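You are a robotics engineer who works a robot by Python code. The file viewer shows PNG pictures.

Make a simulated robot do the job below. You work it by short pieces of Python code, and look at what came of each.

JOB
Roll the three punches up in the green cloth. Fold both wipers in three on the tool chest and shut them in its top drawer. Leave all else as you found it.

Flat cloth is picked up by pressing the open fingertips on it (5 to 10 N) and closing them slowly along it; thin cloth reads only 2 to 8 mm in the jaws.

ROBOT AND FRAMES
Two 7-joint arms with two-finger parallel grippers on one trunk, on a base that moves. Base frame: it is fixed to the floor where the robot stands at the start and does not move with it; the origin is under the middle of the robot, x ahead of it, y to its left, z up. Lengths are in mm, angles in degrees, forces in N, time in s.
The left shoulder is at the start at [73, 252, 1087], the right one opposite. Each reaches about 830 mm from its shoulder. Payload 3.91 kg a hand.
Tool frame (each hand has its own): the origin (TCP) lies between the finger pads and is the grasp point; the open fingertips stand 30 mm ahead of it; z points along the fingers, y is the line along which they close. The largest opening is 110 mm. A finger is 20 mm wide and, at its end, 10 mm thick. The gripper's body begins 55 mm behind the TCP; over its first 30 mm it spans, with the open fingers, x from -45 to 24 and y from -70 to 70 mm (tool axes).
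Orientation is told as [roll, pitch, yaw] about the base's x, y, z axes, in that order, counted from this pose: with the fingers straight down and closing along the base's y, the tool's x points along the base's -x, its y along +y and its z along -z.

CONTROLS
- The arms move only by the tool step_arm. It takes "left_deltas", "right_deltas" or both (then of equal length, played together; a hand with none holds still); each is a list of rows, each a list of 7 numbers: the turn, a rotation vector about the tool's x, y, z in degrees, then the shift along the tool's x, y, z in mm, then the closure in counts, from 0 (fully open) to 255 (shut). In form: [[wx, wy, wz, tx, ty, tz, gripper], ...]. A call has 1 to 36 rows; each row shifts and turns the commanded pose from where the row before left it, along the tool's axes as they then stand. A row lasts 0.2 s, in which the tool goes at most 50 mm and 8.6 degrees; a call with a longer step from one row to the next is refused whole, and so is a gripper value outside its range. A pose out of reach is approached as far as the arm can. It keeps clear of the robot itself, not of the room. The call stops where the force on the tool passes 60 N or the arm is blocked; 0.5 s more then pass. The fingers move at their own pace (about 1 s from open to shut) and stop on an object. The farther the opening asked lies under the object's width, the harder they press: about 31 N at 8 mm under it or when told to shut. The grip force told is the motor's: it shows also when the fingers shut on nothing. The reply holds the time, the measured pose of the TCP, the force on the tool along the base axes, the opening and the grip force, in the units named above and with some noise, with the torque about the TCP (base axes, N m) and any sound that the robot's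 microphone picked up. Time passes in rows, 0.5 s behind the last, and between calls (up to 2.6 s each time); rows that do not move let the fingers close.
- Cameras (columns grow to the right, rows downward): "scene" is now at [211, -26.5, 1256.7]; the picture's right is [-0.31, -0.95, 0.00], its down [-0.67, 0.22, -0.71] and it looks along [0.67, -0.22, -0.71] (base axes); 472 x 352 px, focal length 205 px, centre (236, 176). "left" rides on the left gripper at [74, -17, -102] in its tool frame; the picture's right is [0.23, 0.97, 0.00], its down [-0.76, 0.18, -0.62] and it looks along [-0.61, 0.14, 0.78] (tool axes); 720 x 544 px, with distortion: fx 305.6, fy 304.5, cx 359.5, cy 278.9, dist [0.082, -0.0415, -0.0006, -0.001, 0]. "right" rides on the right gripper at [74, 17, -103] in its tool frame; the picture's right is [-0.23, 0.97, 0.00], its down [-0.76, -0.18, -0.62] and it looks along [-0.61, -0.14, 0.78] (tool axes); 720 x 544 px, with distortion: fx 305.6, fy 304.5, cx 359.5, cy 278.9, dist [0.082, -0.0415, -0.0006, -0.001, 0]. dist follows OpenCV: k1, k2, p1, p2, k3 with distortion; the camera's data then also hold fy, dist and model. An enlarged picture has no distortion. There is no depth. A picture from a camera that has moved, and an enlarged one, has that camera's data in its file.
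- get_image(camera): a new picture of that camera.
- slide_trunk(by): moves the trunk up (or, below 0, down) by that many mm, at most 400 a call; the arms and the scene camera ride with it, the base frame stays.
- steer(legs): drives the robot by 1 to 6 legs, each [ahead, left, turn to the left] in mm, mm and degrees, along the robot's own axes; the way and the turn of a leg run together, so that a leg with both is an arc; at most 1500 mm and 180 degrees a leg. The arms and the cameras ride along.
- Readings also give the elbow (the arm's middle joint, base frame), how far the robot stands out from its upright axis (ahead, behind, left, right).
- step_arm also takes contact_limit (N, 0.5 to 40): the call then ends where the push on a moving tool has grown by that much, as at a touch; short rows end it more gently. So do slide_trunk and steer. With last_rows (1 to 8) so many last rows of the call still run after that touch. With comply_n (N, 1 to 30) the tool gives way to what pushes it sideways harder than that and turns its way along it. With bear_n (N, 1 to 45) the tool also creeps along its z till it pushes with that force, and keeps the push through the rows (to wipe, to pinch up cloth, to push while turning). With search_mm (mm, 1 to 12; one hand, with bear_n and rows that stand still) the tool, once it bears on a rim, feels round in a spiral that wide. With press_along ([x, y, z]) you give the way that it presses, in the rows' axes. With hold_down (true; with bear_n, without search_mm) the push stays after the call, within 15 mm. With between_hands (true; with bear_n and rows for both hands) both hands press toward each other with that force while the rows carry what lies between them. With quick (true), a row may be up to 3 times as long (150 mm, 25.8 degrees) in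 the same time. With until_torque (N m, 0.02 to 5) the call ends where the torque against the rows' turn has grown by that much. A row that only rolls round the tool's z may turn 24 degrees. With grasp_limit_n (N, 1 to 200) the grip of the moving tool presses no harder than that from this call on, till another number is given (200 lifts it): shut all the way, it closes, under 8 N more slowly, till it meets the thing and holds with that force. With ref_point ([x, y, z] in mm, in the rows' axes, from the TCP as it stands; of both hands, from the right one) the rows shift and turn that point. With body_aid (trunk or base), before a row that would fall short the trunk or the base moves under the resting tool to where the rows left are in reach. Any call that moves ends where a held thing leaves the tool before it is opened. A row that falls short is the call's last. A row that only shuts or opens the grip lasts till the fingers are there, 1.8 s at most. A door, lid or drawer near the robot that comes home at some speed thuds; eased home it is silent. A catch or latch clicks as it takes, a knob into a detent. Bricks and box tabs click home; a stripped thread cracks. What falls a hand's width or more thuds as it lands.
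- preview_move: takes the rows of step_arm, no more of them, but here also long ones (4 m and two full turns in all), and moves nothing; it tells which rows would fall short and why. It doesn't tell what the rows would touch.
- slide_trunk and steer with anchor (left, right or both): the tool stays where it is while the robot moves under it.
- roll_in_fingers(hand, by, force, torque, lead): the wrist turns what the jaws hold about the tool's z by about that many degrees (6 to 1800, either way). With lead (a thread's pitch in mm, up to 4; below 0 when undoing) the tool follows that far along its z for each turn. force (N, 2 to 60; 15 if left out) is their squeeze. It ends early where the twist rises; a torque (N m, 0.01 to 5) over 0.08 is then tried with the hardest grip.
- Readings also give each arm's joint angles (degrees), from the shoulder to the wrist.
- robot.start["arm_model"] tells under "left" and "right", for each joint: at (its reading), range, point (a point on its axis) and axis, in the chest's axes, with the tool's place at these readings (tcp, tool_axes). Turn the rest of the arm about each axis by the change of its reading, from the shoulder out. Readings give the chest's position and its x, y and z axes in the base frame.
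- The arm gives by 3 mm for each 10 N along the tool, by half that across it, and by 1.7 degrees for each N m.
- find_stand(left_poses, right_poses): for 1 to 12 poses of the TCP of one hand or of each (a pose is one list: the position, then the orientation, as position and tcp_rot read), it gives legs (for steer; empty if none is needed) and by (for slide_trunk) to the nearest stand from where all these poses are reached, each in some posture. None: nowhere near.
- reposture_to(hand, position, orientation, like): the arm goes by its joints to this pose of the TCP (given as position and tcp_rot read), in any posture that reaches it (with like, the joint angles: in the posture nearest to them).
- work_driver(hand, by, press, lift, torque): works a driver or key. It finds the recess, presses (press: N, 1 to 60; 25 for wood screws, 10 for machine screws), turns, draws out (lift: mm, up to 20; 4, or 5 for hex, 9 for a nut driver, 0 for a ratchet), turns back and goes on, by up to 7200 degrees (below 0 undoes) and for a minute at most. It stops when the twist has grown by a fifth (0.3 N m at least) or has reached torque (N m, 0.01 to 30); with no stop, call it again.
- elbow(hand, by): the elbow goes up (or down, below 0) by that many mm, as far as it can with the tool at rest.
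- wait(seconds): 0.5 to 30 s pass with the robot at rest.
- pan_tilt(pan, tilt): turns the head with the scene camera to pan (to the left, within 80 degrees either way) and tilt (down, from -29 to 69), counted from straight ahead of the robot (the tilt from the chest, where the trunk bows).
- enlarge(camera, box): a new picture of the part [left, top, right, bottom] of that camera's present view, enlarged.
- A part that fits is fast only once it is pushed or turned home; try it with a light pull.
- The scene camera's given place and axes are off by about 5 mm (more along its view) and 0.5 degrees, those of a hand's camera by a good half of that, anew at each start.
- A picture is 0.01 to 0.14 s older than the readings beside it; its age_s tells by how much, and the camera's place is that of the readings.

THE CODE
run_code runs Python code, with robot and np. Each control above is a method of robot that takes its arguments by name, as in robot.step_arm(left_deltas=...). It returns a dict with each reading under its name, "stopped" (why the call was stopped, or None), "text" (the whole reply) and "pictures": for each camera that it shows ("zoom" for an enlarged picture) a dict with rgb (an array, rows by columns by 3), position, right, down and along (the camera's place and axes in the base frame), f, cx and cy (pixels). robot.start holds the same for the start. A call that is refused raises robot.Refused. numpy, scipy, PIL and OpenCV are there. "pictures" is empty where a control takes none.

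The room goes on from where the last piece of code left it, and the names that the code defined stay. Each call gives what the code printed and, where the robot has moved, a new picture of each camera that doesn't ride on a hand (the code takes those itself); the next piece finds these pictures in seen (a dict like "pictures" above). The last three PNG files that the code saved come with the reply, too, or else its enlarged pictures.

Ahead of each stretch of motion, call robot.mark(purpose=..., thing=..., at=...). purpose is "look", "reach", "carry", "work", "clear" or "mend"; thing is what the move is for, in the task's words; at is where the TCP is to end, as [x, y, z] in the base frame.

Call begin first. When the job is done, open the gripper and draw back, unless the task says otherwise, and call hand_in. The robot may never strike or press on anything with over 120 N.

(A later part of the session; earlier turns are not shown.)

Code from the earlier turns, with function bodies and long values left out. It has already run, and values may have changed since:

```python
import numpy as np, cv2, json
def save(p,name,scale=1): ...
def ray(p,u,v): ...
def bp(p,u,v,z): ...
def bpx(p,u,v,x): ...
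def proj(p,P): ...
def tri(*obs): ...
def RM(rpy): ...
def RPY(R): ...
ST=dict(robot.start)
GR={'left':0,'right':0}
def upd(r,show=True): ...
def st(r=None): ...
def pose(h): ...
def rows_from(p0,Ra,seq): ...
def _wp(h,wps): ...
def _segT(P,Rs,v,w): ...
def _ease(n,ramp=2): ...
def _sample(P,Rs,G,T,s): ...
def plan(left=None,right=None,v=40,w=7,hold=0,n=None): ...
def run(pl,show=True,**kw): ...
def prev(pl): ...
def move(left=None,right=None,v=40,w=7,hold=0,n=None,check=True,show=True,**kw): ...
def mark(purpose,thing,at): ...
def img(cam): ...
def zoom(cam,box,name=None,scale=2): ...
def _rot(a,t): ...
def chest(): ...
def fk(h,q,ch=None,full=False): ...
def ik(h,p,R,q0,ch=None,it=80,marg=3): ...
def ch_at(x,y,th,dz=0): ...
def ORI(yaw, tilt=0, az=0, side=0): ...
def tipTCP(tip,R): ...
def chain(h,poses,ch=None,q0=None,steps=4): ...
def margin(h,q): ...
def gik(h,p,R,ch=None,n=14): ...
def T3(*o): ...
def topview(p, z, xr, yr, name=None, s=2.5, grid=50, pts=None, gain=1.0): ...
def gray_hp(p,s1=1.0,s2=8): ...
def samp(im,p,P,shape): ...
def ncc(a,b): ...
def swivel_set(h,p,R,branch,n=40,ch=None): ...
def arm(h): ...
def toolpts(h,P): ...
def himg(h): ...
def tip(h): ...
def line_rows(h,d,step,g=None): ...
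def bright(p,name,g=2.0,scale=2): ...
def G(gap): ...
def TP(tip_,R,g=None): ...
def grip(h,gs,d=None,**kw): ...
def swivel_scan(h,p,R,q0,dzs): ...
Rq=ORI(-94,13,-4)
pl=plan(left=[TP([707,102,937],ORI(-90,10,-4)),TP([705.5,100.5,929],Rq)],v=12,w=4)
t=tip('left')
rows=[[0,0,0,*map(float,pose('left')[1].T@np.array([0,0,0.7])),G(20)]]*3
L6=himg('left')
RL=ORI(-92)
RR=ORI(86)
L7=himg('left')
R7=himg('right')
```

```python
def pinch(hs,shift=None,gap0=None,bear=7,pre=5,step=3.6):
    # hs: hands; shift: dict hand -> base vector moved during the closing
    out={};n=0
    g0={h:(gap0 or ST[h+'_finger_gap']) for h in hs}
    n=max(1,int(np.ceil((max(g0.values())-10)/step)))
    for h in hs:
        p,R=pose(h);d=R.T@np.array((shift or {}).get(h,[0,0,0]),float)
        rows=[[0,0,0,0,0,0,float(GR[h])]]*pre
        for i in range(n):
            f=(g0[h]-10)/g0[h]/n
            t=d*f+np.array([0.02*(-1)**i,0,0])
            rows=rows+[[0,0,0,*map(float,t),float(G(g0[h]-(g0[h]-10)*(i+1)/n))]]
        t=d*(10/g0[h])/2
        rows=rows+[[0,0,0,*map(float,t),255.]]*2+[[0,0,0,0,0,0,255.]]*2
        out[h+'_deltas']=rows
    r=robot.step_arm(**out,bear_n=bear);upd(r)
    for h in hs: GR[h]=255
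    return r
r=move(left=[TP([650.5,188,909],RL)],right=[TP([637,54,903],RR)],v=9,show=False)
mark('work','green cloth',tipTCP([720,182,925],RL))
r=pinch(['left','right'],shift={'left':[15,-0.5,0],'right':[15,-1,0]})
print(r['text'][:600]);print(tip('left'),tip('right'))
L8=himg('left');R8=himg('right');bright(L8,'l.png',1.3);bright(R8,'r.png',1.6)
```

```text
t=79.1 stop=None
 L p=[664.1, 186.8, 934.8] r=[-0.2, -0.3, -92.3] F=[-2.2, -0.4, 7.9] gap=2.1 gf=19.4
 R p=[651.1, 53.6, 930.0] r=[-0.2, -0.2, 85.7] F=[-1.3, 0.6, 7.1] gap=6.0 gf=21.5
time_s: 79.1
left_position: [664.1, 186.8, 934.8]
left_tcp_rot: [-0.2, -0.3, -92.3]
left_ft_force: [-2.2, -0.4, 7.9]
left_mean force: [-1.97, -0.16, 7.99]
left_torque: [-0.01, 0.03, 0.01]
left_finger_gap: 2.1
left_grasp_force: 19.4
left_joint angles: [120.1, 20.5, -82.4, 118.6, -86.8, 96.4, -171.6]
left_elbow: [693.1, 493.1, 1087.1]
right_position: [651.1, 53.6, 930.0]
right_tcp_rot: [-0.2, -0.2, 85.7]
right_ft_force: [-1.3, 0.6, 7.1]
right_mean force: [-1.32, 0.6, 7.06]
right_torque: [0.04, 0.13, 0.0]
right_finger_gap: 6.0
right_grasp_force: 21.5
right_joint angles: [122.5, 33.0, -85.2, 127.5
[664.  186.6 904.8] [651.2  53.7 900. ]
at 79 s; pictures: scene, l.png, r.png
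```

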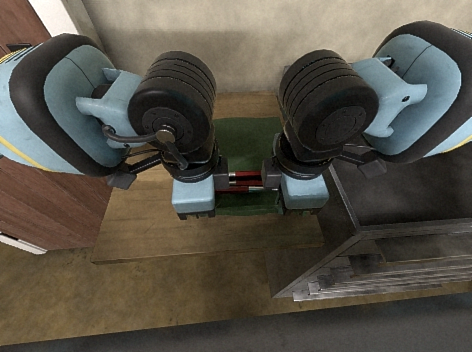

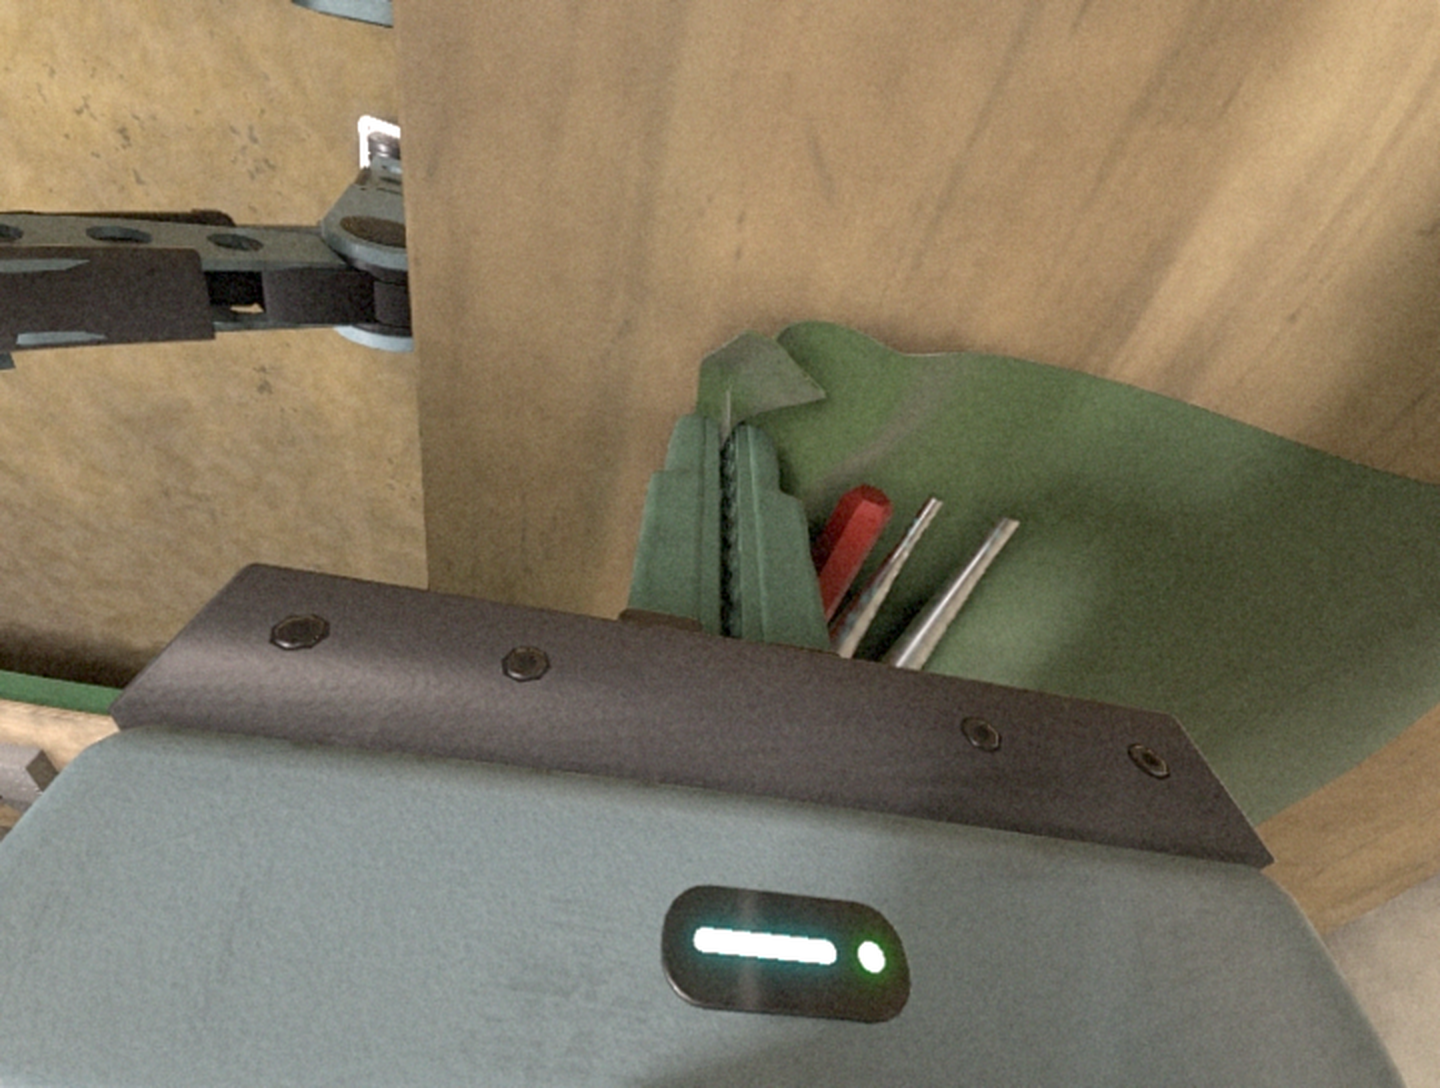

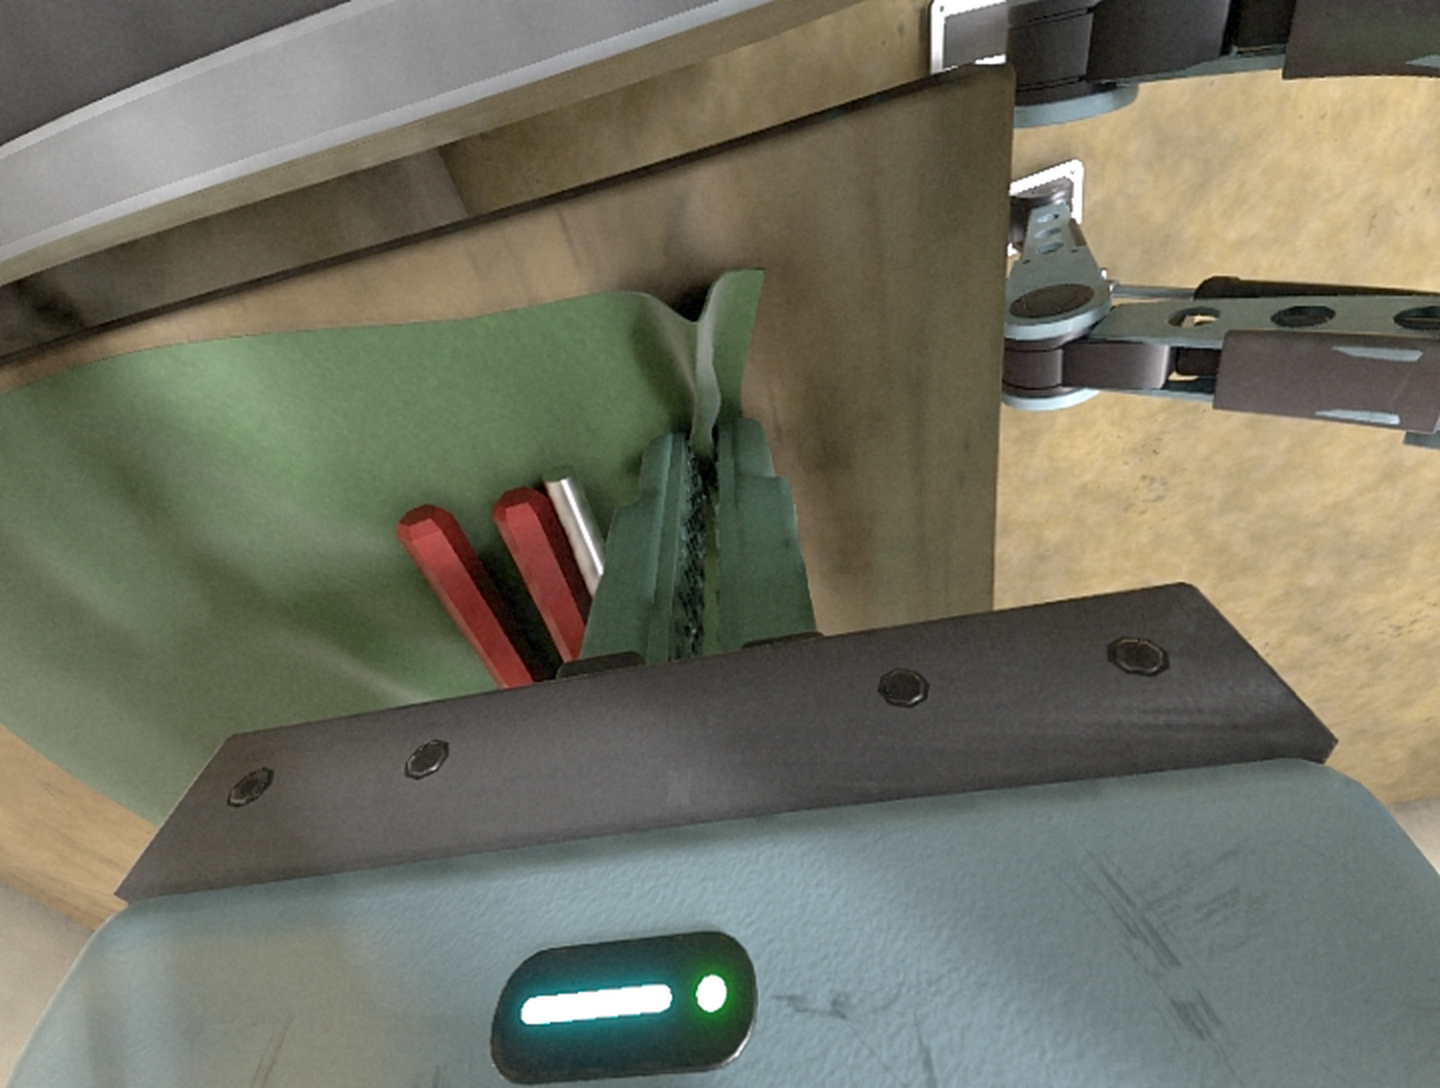

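```python
print('right knee',tri((L8,385/2,290/2),(R8,1075/2,45/2)))
print('left knee',tri((L8,350/2,-50/2),(R8,1058/2,345/2)))
print('right foot',tri((L8,362/2,120/2),(R8,932/2,70/2)))
# commanded poses lie about 2 mm under the measured ones after the press
tl=tip('left');tr=tip('right')
def arc(t,dz0,pts,dy): return [t+np.array([a,dy*a,b+dz0]) for a,b in pts]
pts=[(3,12),(14,26),(34,34),(52,30),(62,22)]
yl=[-91,-88,-84,-79,-76];tt=[0,0,-2,-5,-8]
wl=[TP(p,ORI(y,t,-5)) for p,y,t in zip(arc(tl,2,pts,-0.085),yl,tt)]
wr=[TP(p,ORI(y,t,-5)) for p,y,t in zip(arc(tr,2,pts,-0.085),[85.7]*5,[0,0,-4,-10,-15])]
pl=plan(left=wl,right=wr,v=9,w=4);print(len(pl['left_deltas']),prev(pl))
```

```text
right knee (array([394.5,  50.6, 474.7]), [4.4, 4.4])
left knee (array([397.6, 264.6, 470.3]), [7.6, 7.6])
right foot (array([365.4,  98.4, 250.7]), [70.4, 70.4])
13 every row is in reach
at 79 s; pictures: scene
```

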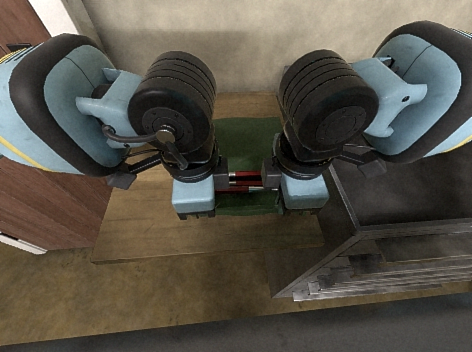

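```python
r=run(pl);print(tip('left'),tip('right'))
L8=himg('left');R8=himg('right');bright(L8,'l.png',1.3);bright(R8,'r.png',1.6)
Zs=zoom('scene',[165,130,335,257],'z.png',3)
```

```text
t=82.5 stop=None
 L p=[731.0, 181.0, 954.8] r=[-7.5, 2.6, -75.9] F=[-0.5, -2.2, -0.1] gap=2.1 gf=19.9
 R p=[721.8, 47.9, 949.9] r=[15.0, 0.0, 85.7] F=[0.3, 2.5, -0.2] gap=6.0 gf=21.2
[726.9 181.4 925.1] [714.1  48.5 920.9]
at 84 s; pictures: scene, l.png, r.png, z.png
```

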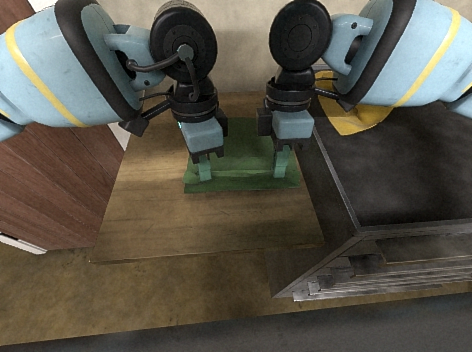

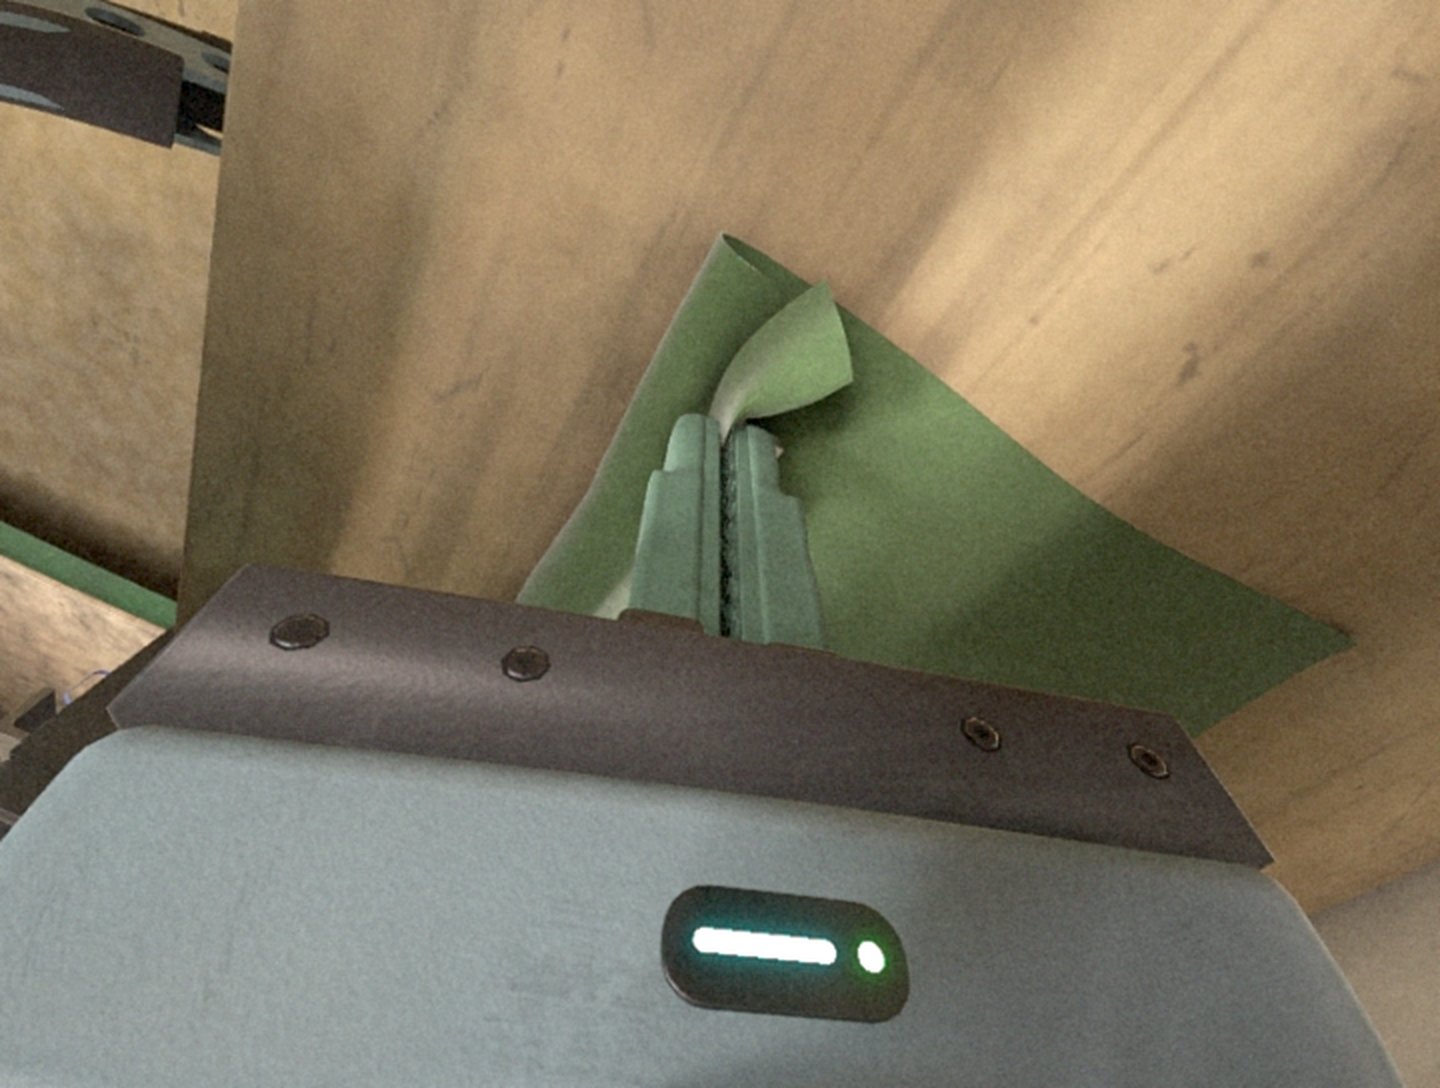

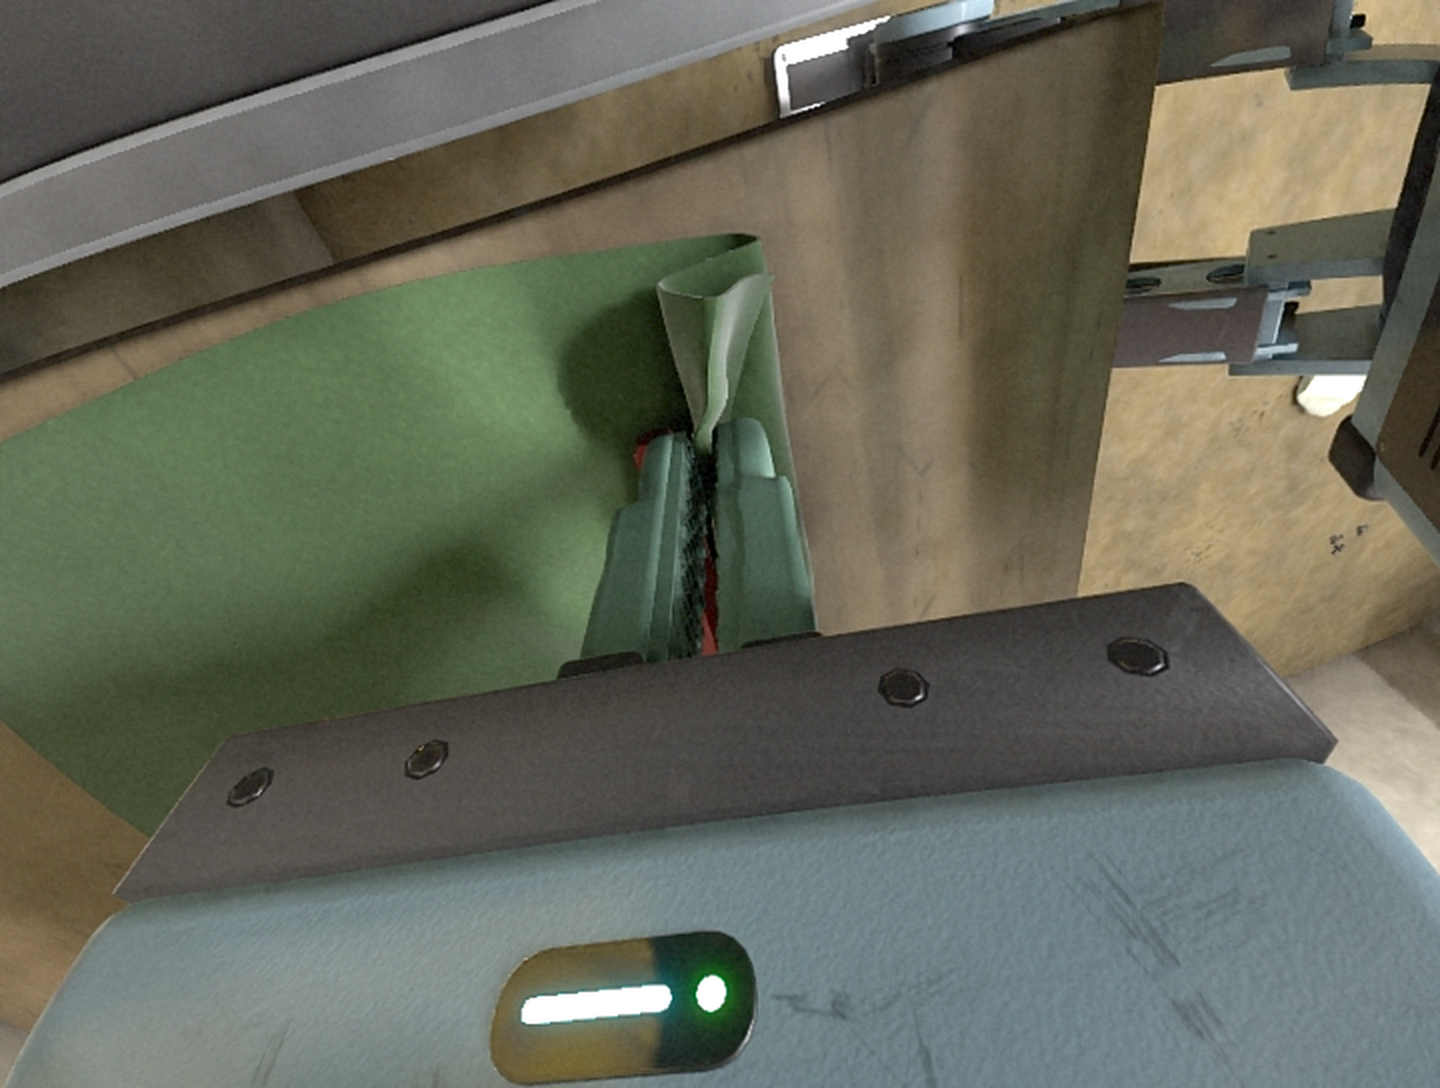

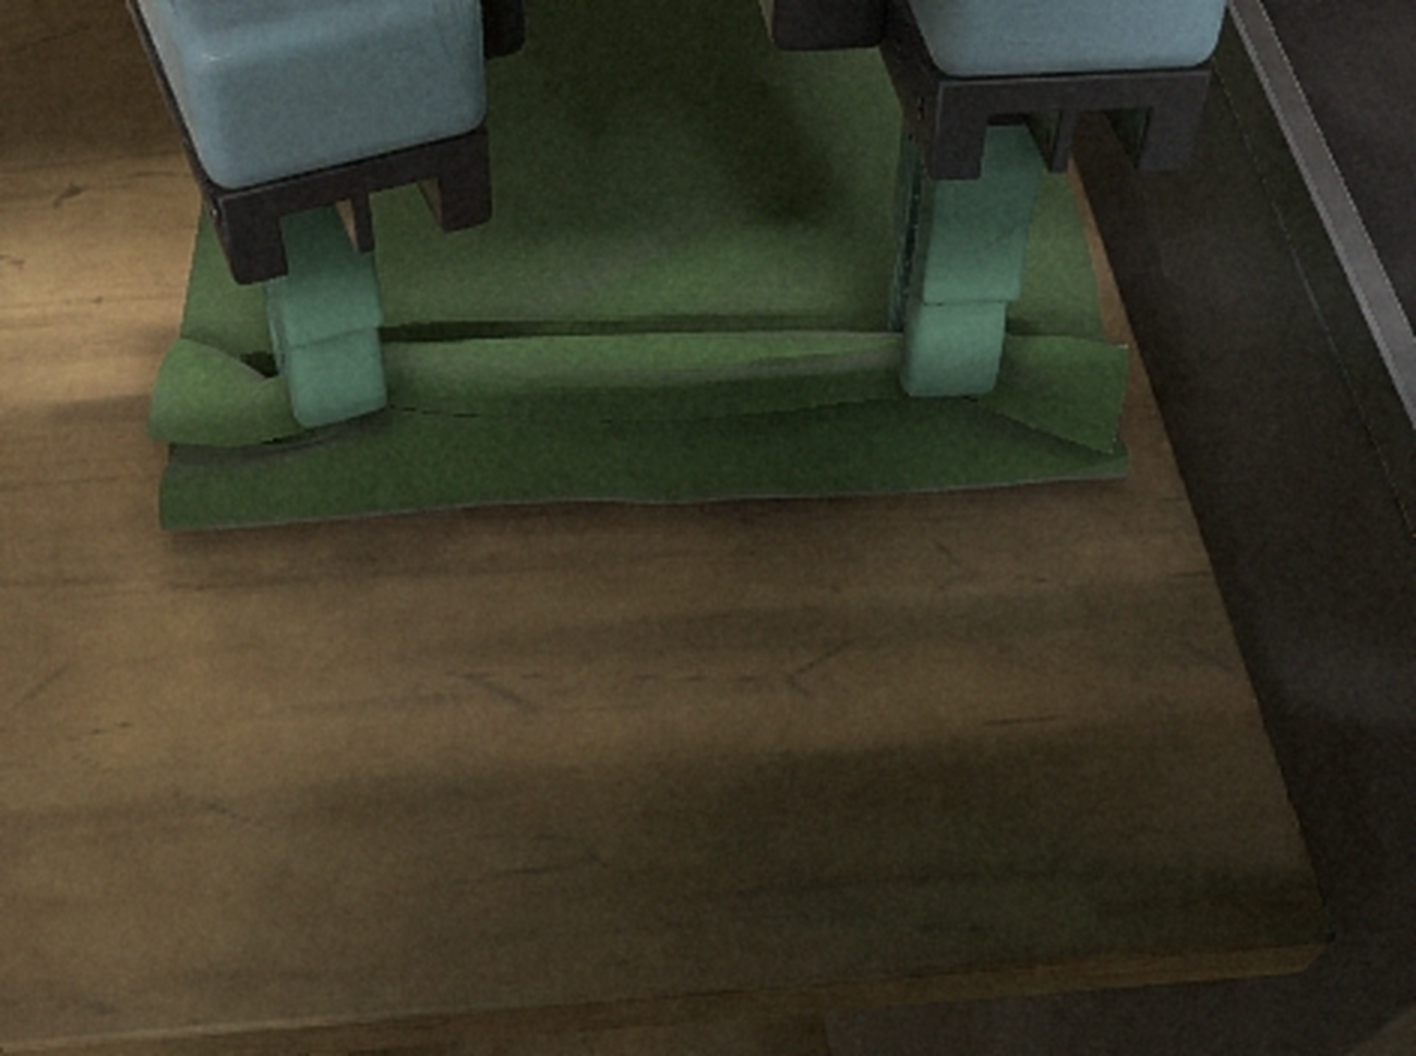

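```python
print('p3 far side',bp(R8,636/2,455/2,906),'fold',bp(R8,762/2,240/2,903),bp(R8,805/2,520/2,908))
print('p3 tip left',bp(L8,781/2,451/2,912),'fold',bp(L8,722/2,236/2,909),bp(L8,590/2,495/2,914))
Zh=zoom('right',[290,95,430,260]);bright(Zh,'r.png',1.6)
Zh=zoom('left',[290,95,460,260]);bright(Zh,'l.png',1.3)
```

```text
p3 far side [729.7  44.9 906. ] fold [683.3   9.2 903. ] [690.8  85.1 908. ]
p3 tip left [742.1 186.6 912. ] fold [705.  222.5 909. ] [702.4 148.3 914. ]
at 84 s; pictures: r.png, l.png
```

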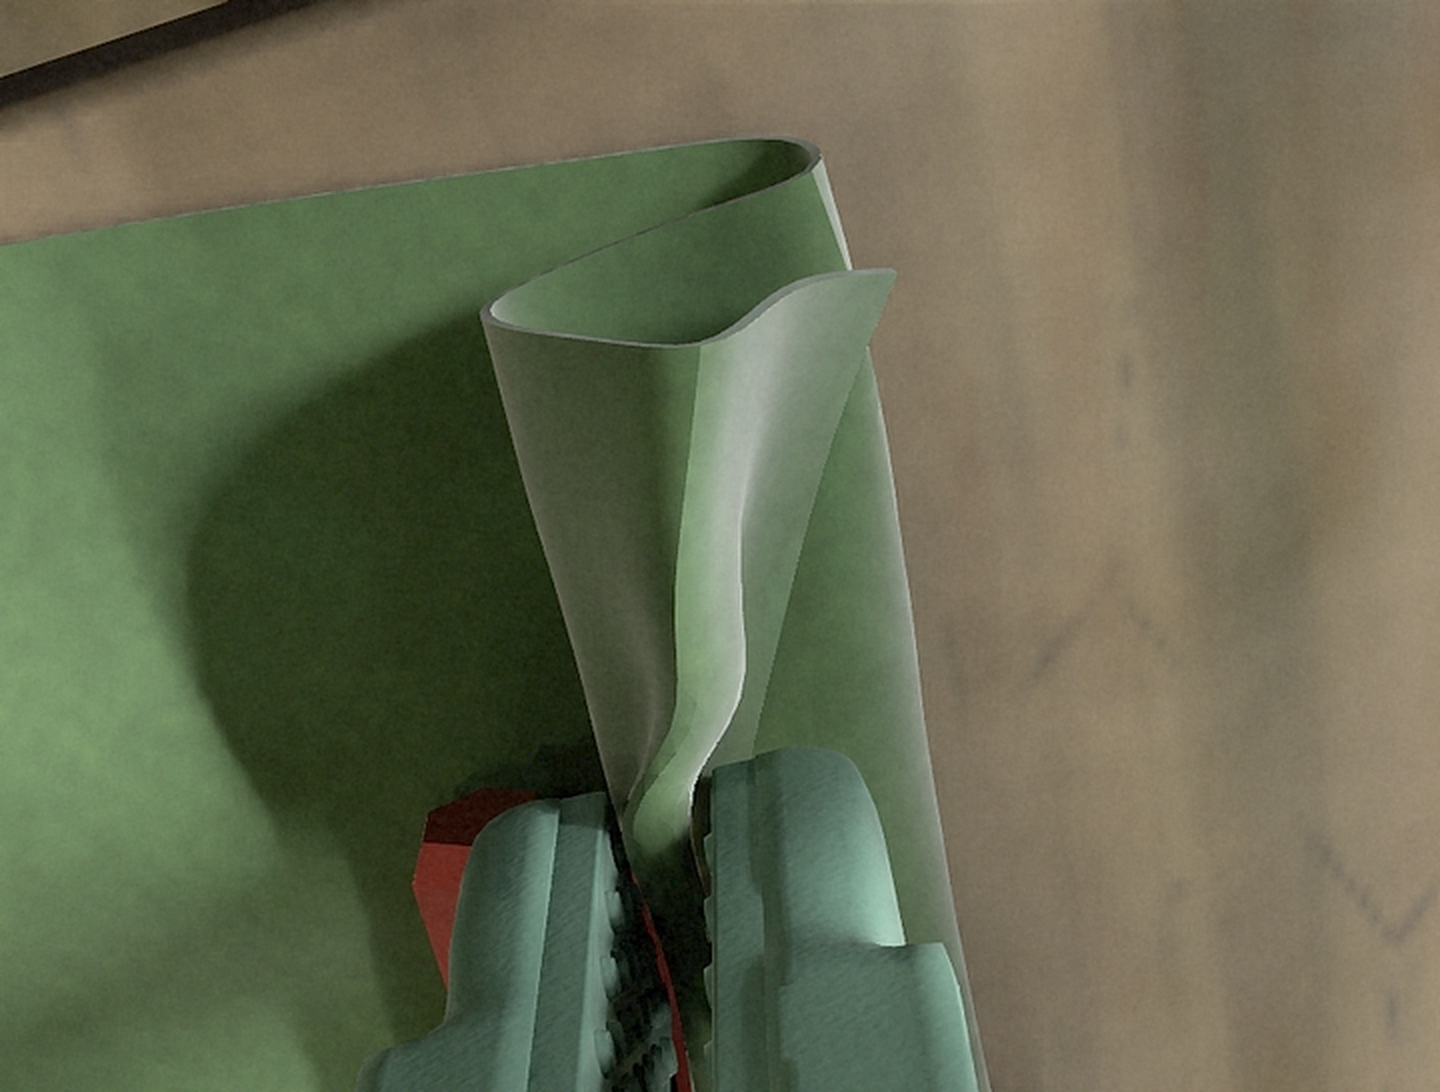

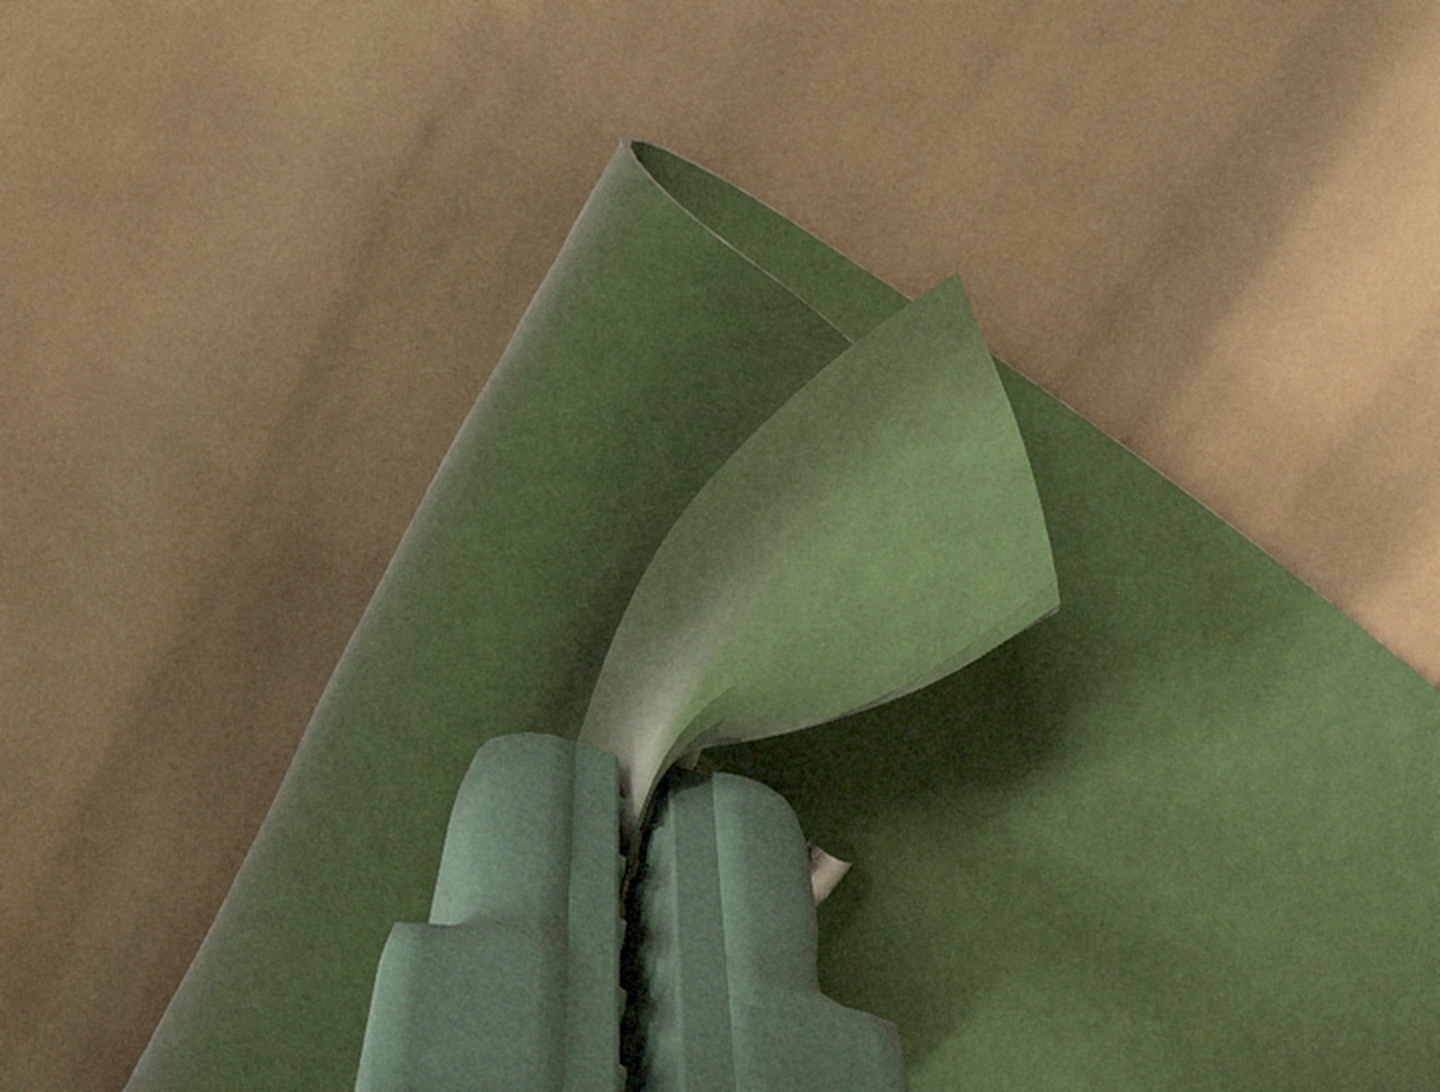

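```python
tl=tip('left');tr=tip('right');Rl_=pose('left')[1];Rr_=pose('right')[1]
u=np.array([0.996,-0.085,0]);ez=np.array([0,0,1.])
r=move(left=[TP(tl+6*u+[0,-1,-1],Rl_)],right=[TP(tr+6*u+[0,1,-1],Rr_)],v=4,show=False)
tl=tip('left');tr=tip('right')
Rl2=ORI(-72,-5,-5)
r=move(left=[TP(tl+4*u,Rl_,G(20)),TP(tl+16*u,Rl_,G(34)),TP(tl+42*u-2*ez,Rl2),TP(tl+60*u+22*ez,ORI(-66,0))],right=[TP(tr+4*u,Rr_,G(20)),TP(tr+16*u+1*ez,Rr_,G(34)),TP(tr+42*u-1*ez,ORI(85,-8,-5)),TP(tr+60*u+22*ez,ORI(85,0))],v=7,w=4)
L8=himg('left');R8=himg('right');bright(L8,'l.png',1.3);bright(R8,'r.png',1.6)
Zs=zoom('scene',[165,130,335,257],'z.png',3)
```

```text
Traceback (most recent call last):
  File "code47", line 7, in <module>
    r=move(left=[TP(tl+4*u,Rl_,G(20)),TP(tl+16*u,Rl_,G(34)),TP(tl+42*u-2*ez,Rl2),TP(tl+60*u+22*ez,ORI(-66,0))],right=[TP(tr+4*u,Rr_,G(20)),TP(tr+16*u+1*ez,Rr_,G(34)),TP(tr+42*u-1*ez,ORI(85,-8,-5)),TP(tr+60*u+22*ez,ORI(85,0))],v=7,w=4)
  File "code5", line 69, in move
    raise RuntimeError('NOT MOVED: '+t)
RuntimeError: NOT MOVED: left hand would fall short: row 4 (row 4: joint 7 at its end (1 is at the shoulder); short by 8.0 mm and 1.0 degrees; another posture of the arm reaches the last pose; with body_aid the robot looks for a place from which the rows are in reach)
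at 85 s; pictures: scene
```

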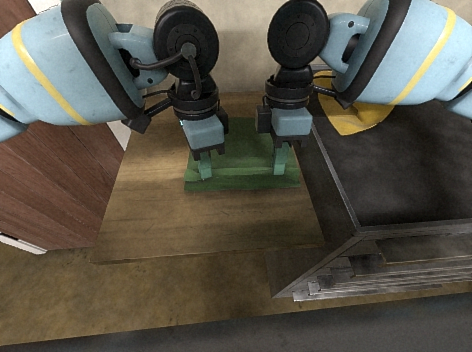

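```python
r=move(left=[TP(tl+4*u,ORI(-74,-7,-5),G(20)),TP(tl+16*u,ORI(-72,-5,-5),G(34)),TP(tl+42*u-2*ez,ORI(-68,-2,-5)),TP(tl+60*u+22*ez,ORI(-62,0))],right=[TP(tr+4*u,Rr_,G(20)),TP(tr+16*u+1*ez,Rr_,G(34)),TP(tr+42*u-1*ez,ORI(85,-8,-5)),TP(tr+60*u+22*ez,ORI(85,0))],v=7,w=4)
L8=himg('left');R8=himg('right');bright(L8,'l.png',1.3);bright(R8,'r.png',1.6)
Zs=zoom('scene',[165,110,335,237],'z.png',3)
```

```text
t=87.9 stop=None
 L p=[792.5, 175.2, 976.0] r=[-0.1, -0.2, -62.0] F=[-0.1, 0.6, 0.0] gap=33.0 gf=0.0
 R p=[780.3, 43.6, 972.0] r=[0.2, 0.3, 85.0] F=[0.3, 0.0, 0.1] gap=33.0 gf=0.2
at 88 s; pictures: scene, l.png, r.png, z.png
```

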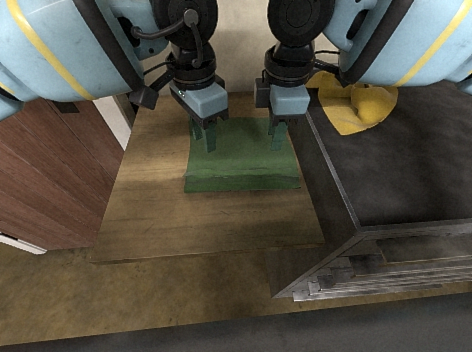

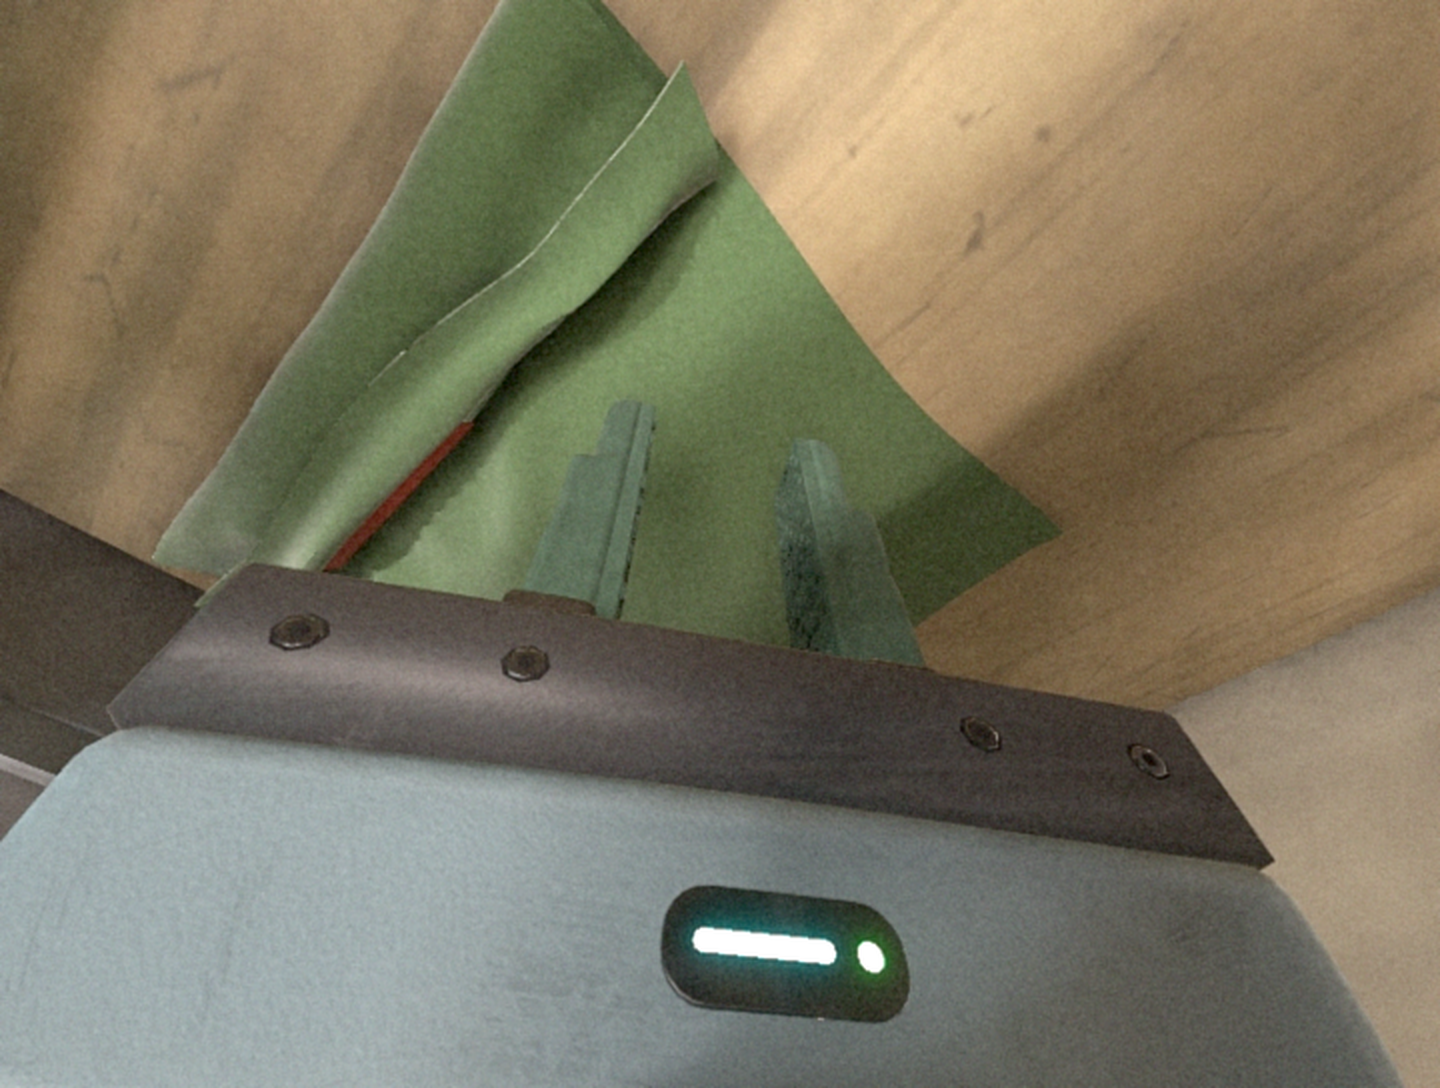

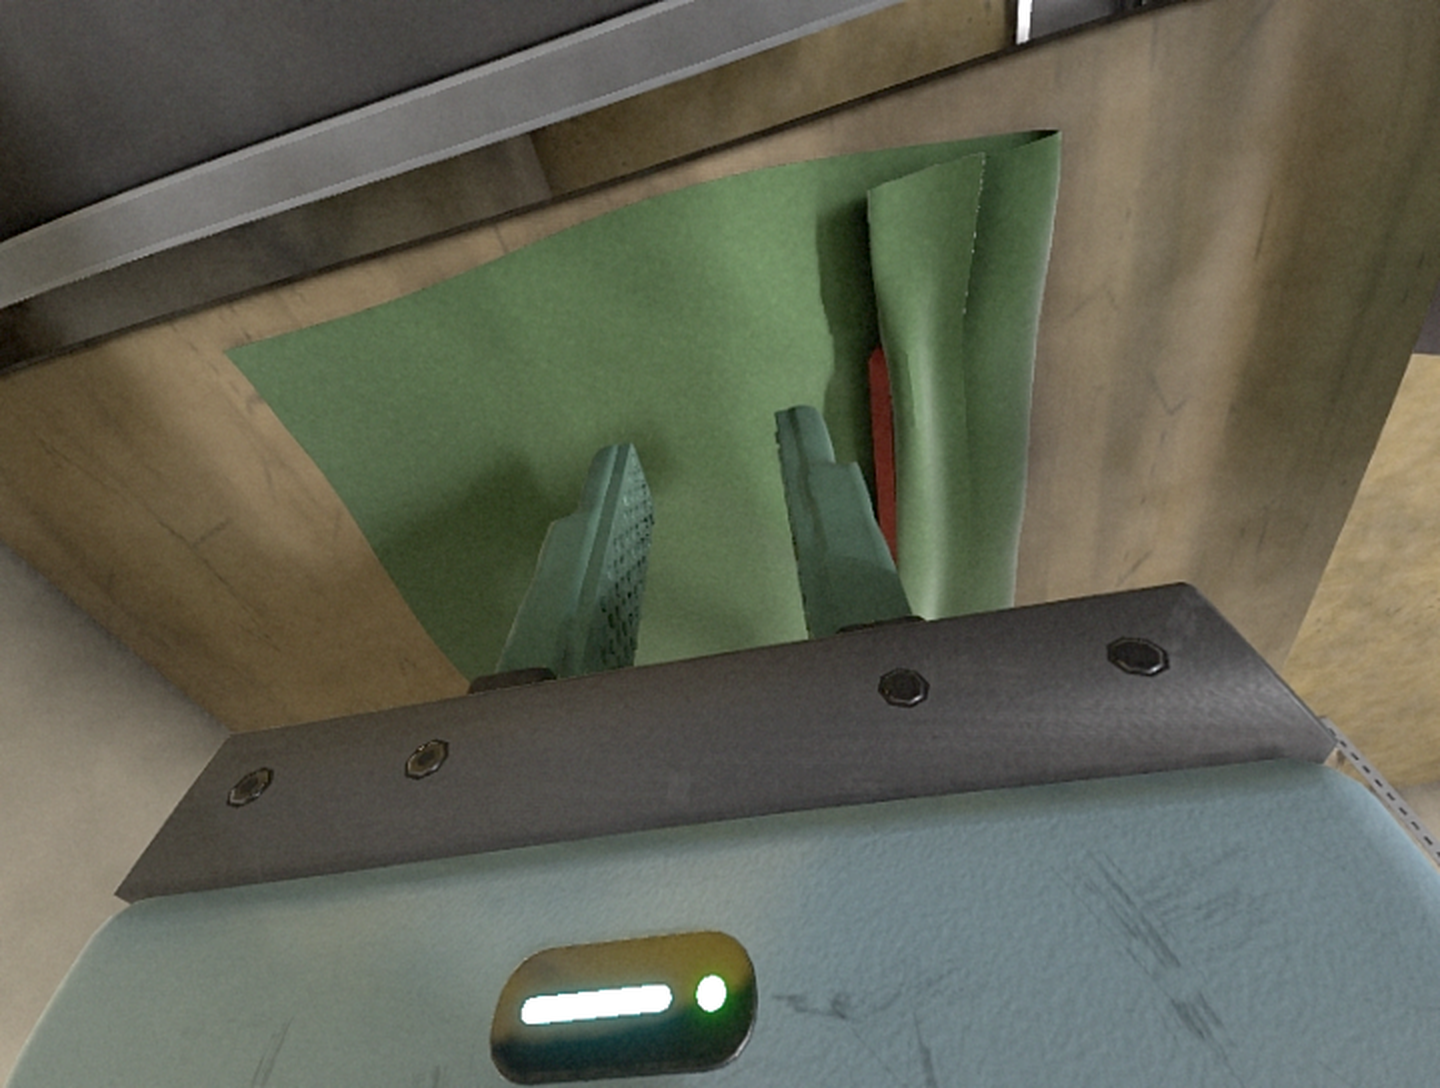

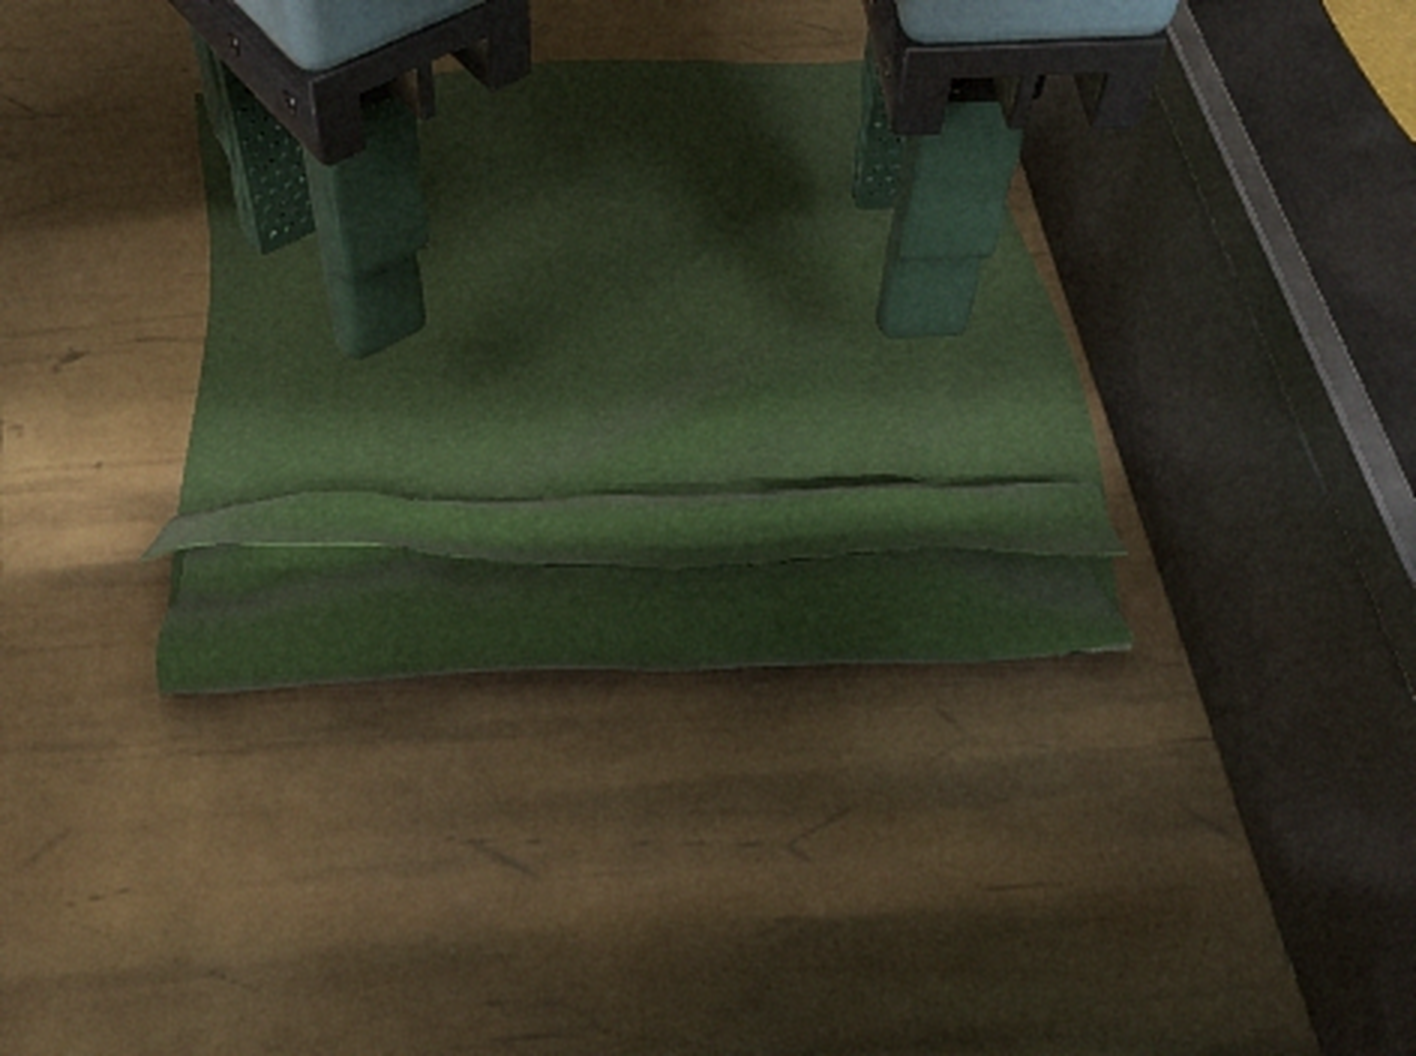

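```python
RL=ORI(-42);RR=ORI(84)
mark('reach','green cloth',tipTCP([907,183,906],RL))
r=move(left=[TP([860,180,950],ORI(-49),G(27)),TP([905,183,926],RL,G(27))],right=[TP([850,32,945],RR,G(27)),TP([893,22,921],RR,G(27))],v=25)
arm('left');arm('right')
L7=himg('left');R7=himg('right')
topview(L7,906,(840,980),(110,270),'tl.png',s=6,grid=10,gain=1.5);topview(R7,900,(840,980),(-40,120),'tr.png',s=6,grid=10,gain=2);
bright(R7,'r.png',1.8)
```

```text
t=89.7 stop=None
 L p=[904.6, 182.6, 954.8] r=[-0.1, 0.4, -41.9] F=[-0.4, 0.5, 0.2] gap=26.0 gf=0.0
 R p=[893.4, 21.4, 950.4] r=[0.0, -0.2, 84.0] F=[0.2, -0.4, 0.0] gap=26.0 gf=0.0
left [124.2, 6.2, -84.8, 57.2, -89.9, 96.9, -168.3] elbow [700.1, 410.1, 1109.9] wrist [ 905.9  181.9 1144.7] chest [339.4, 166.7, 1096.8]
right [123.6, 19.7, -85.1, 69.4, 90.7, -96.3, -36.6] elbow [665.0, -184.0, 1106.0] wrist [ 893.5   20.7 1140.3] chest [339.4, 166.7, 1096.8]
at 90 s; pictures: scene, tl.png, tr.png, r.png
```

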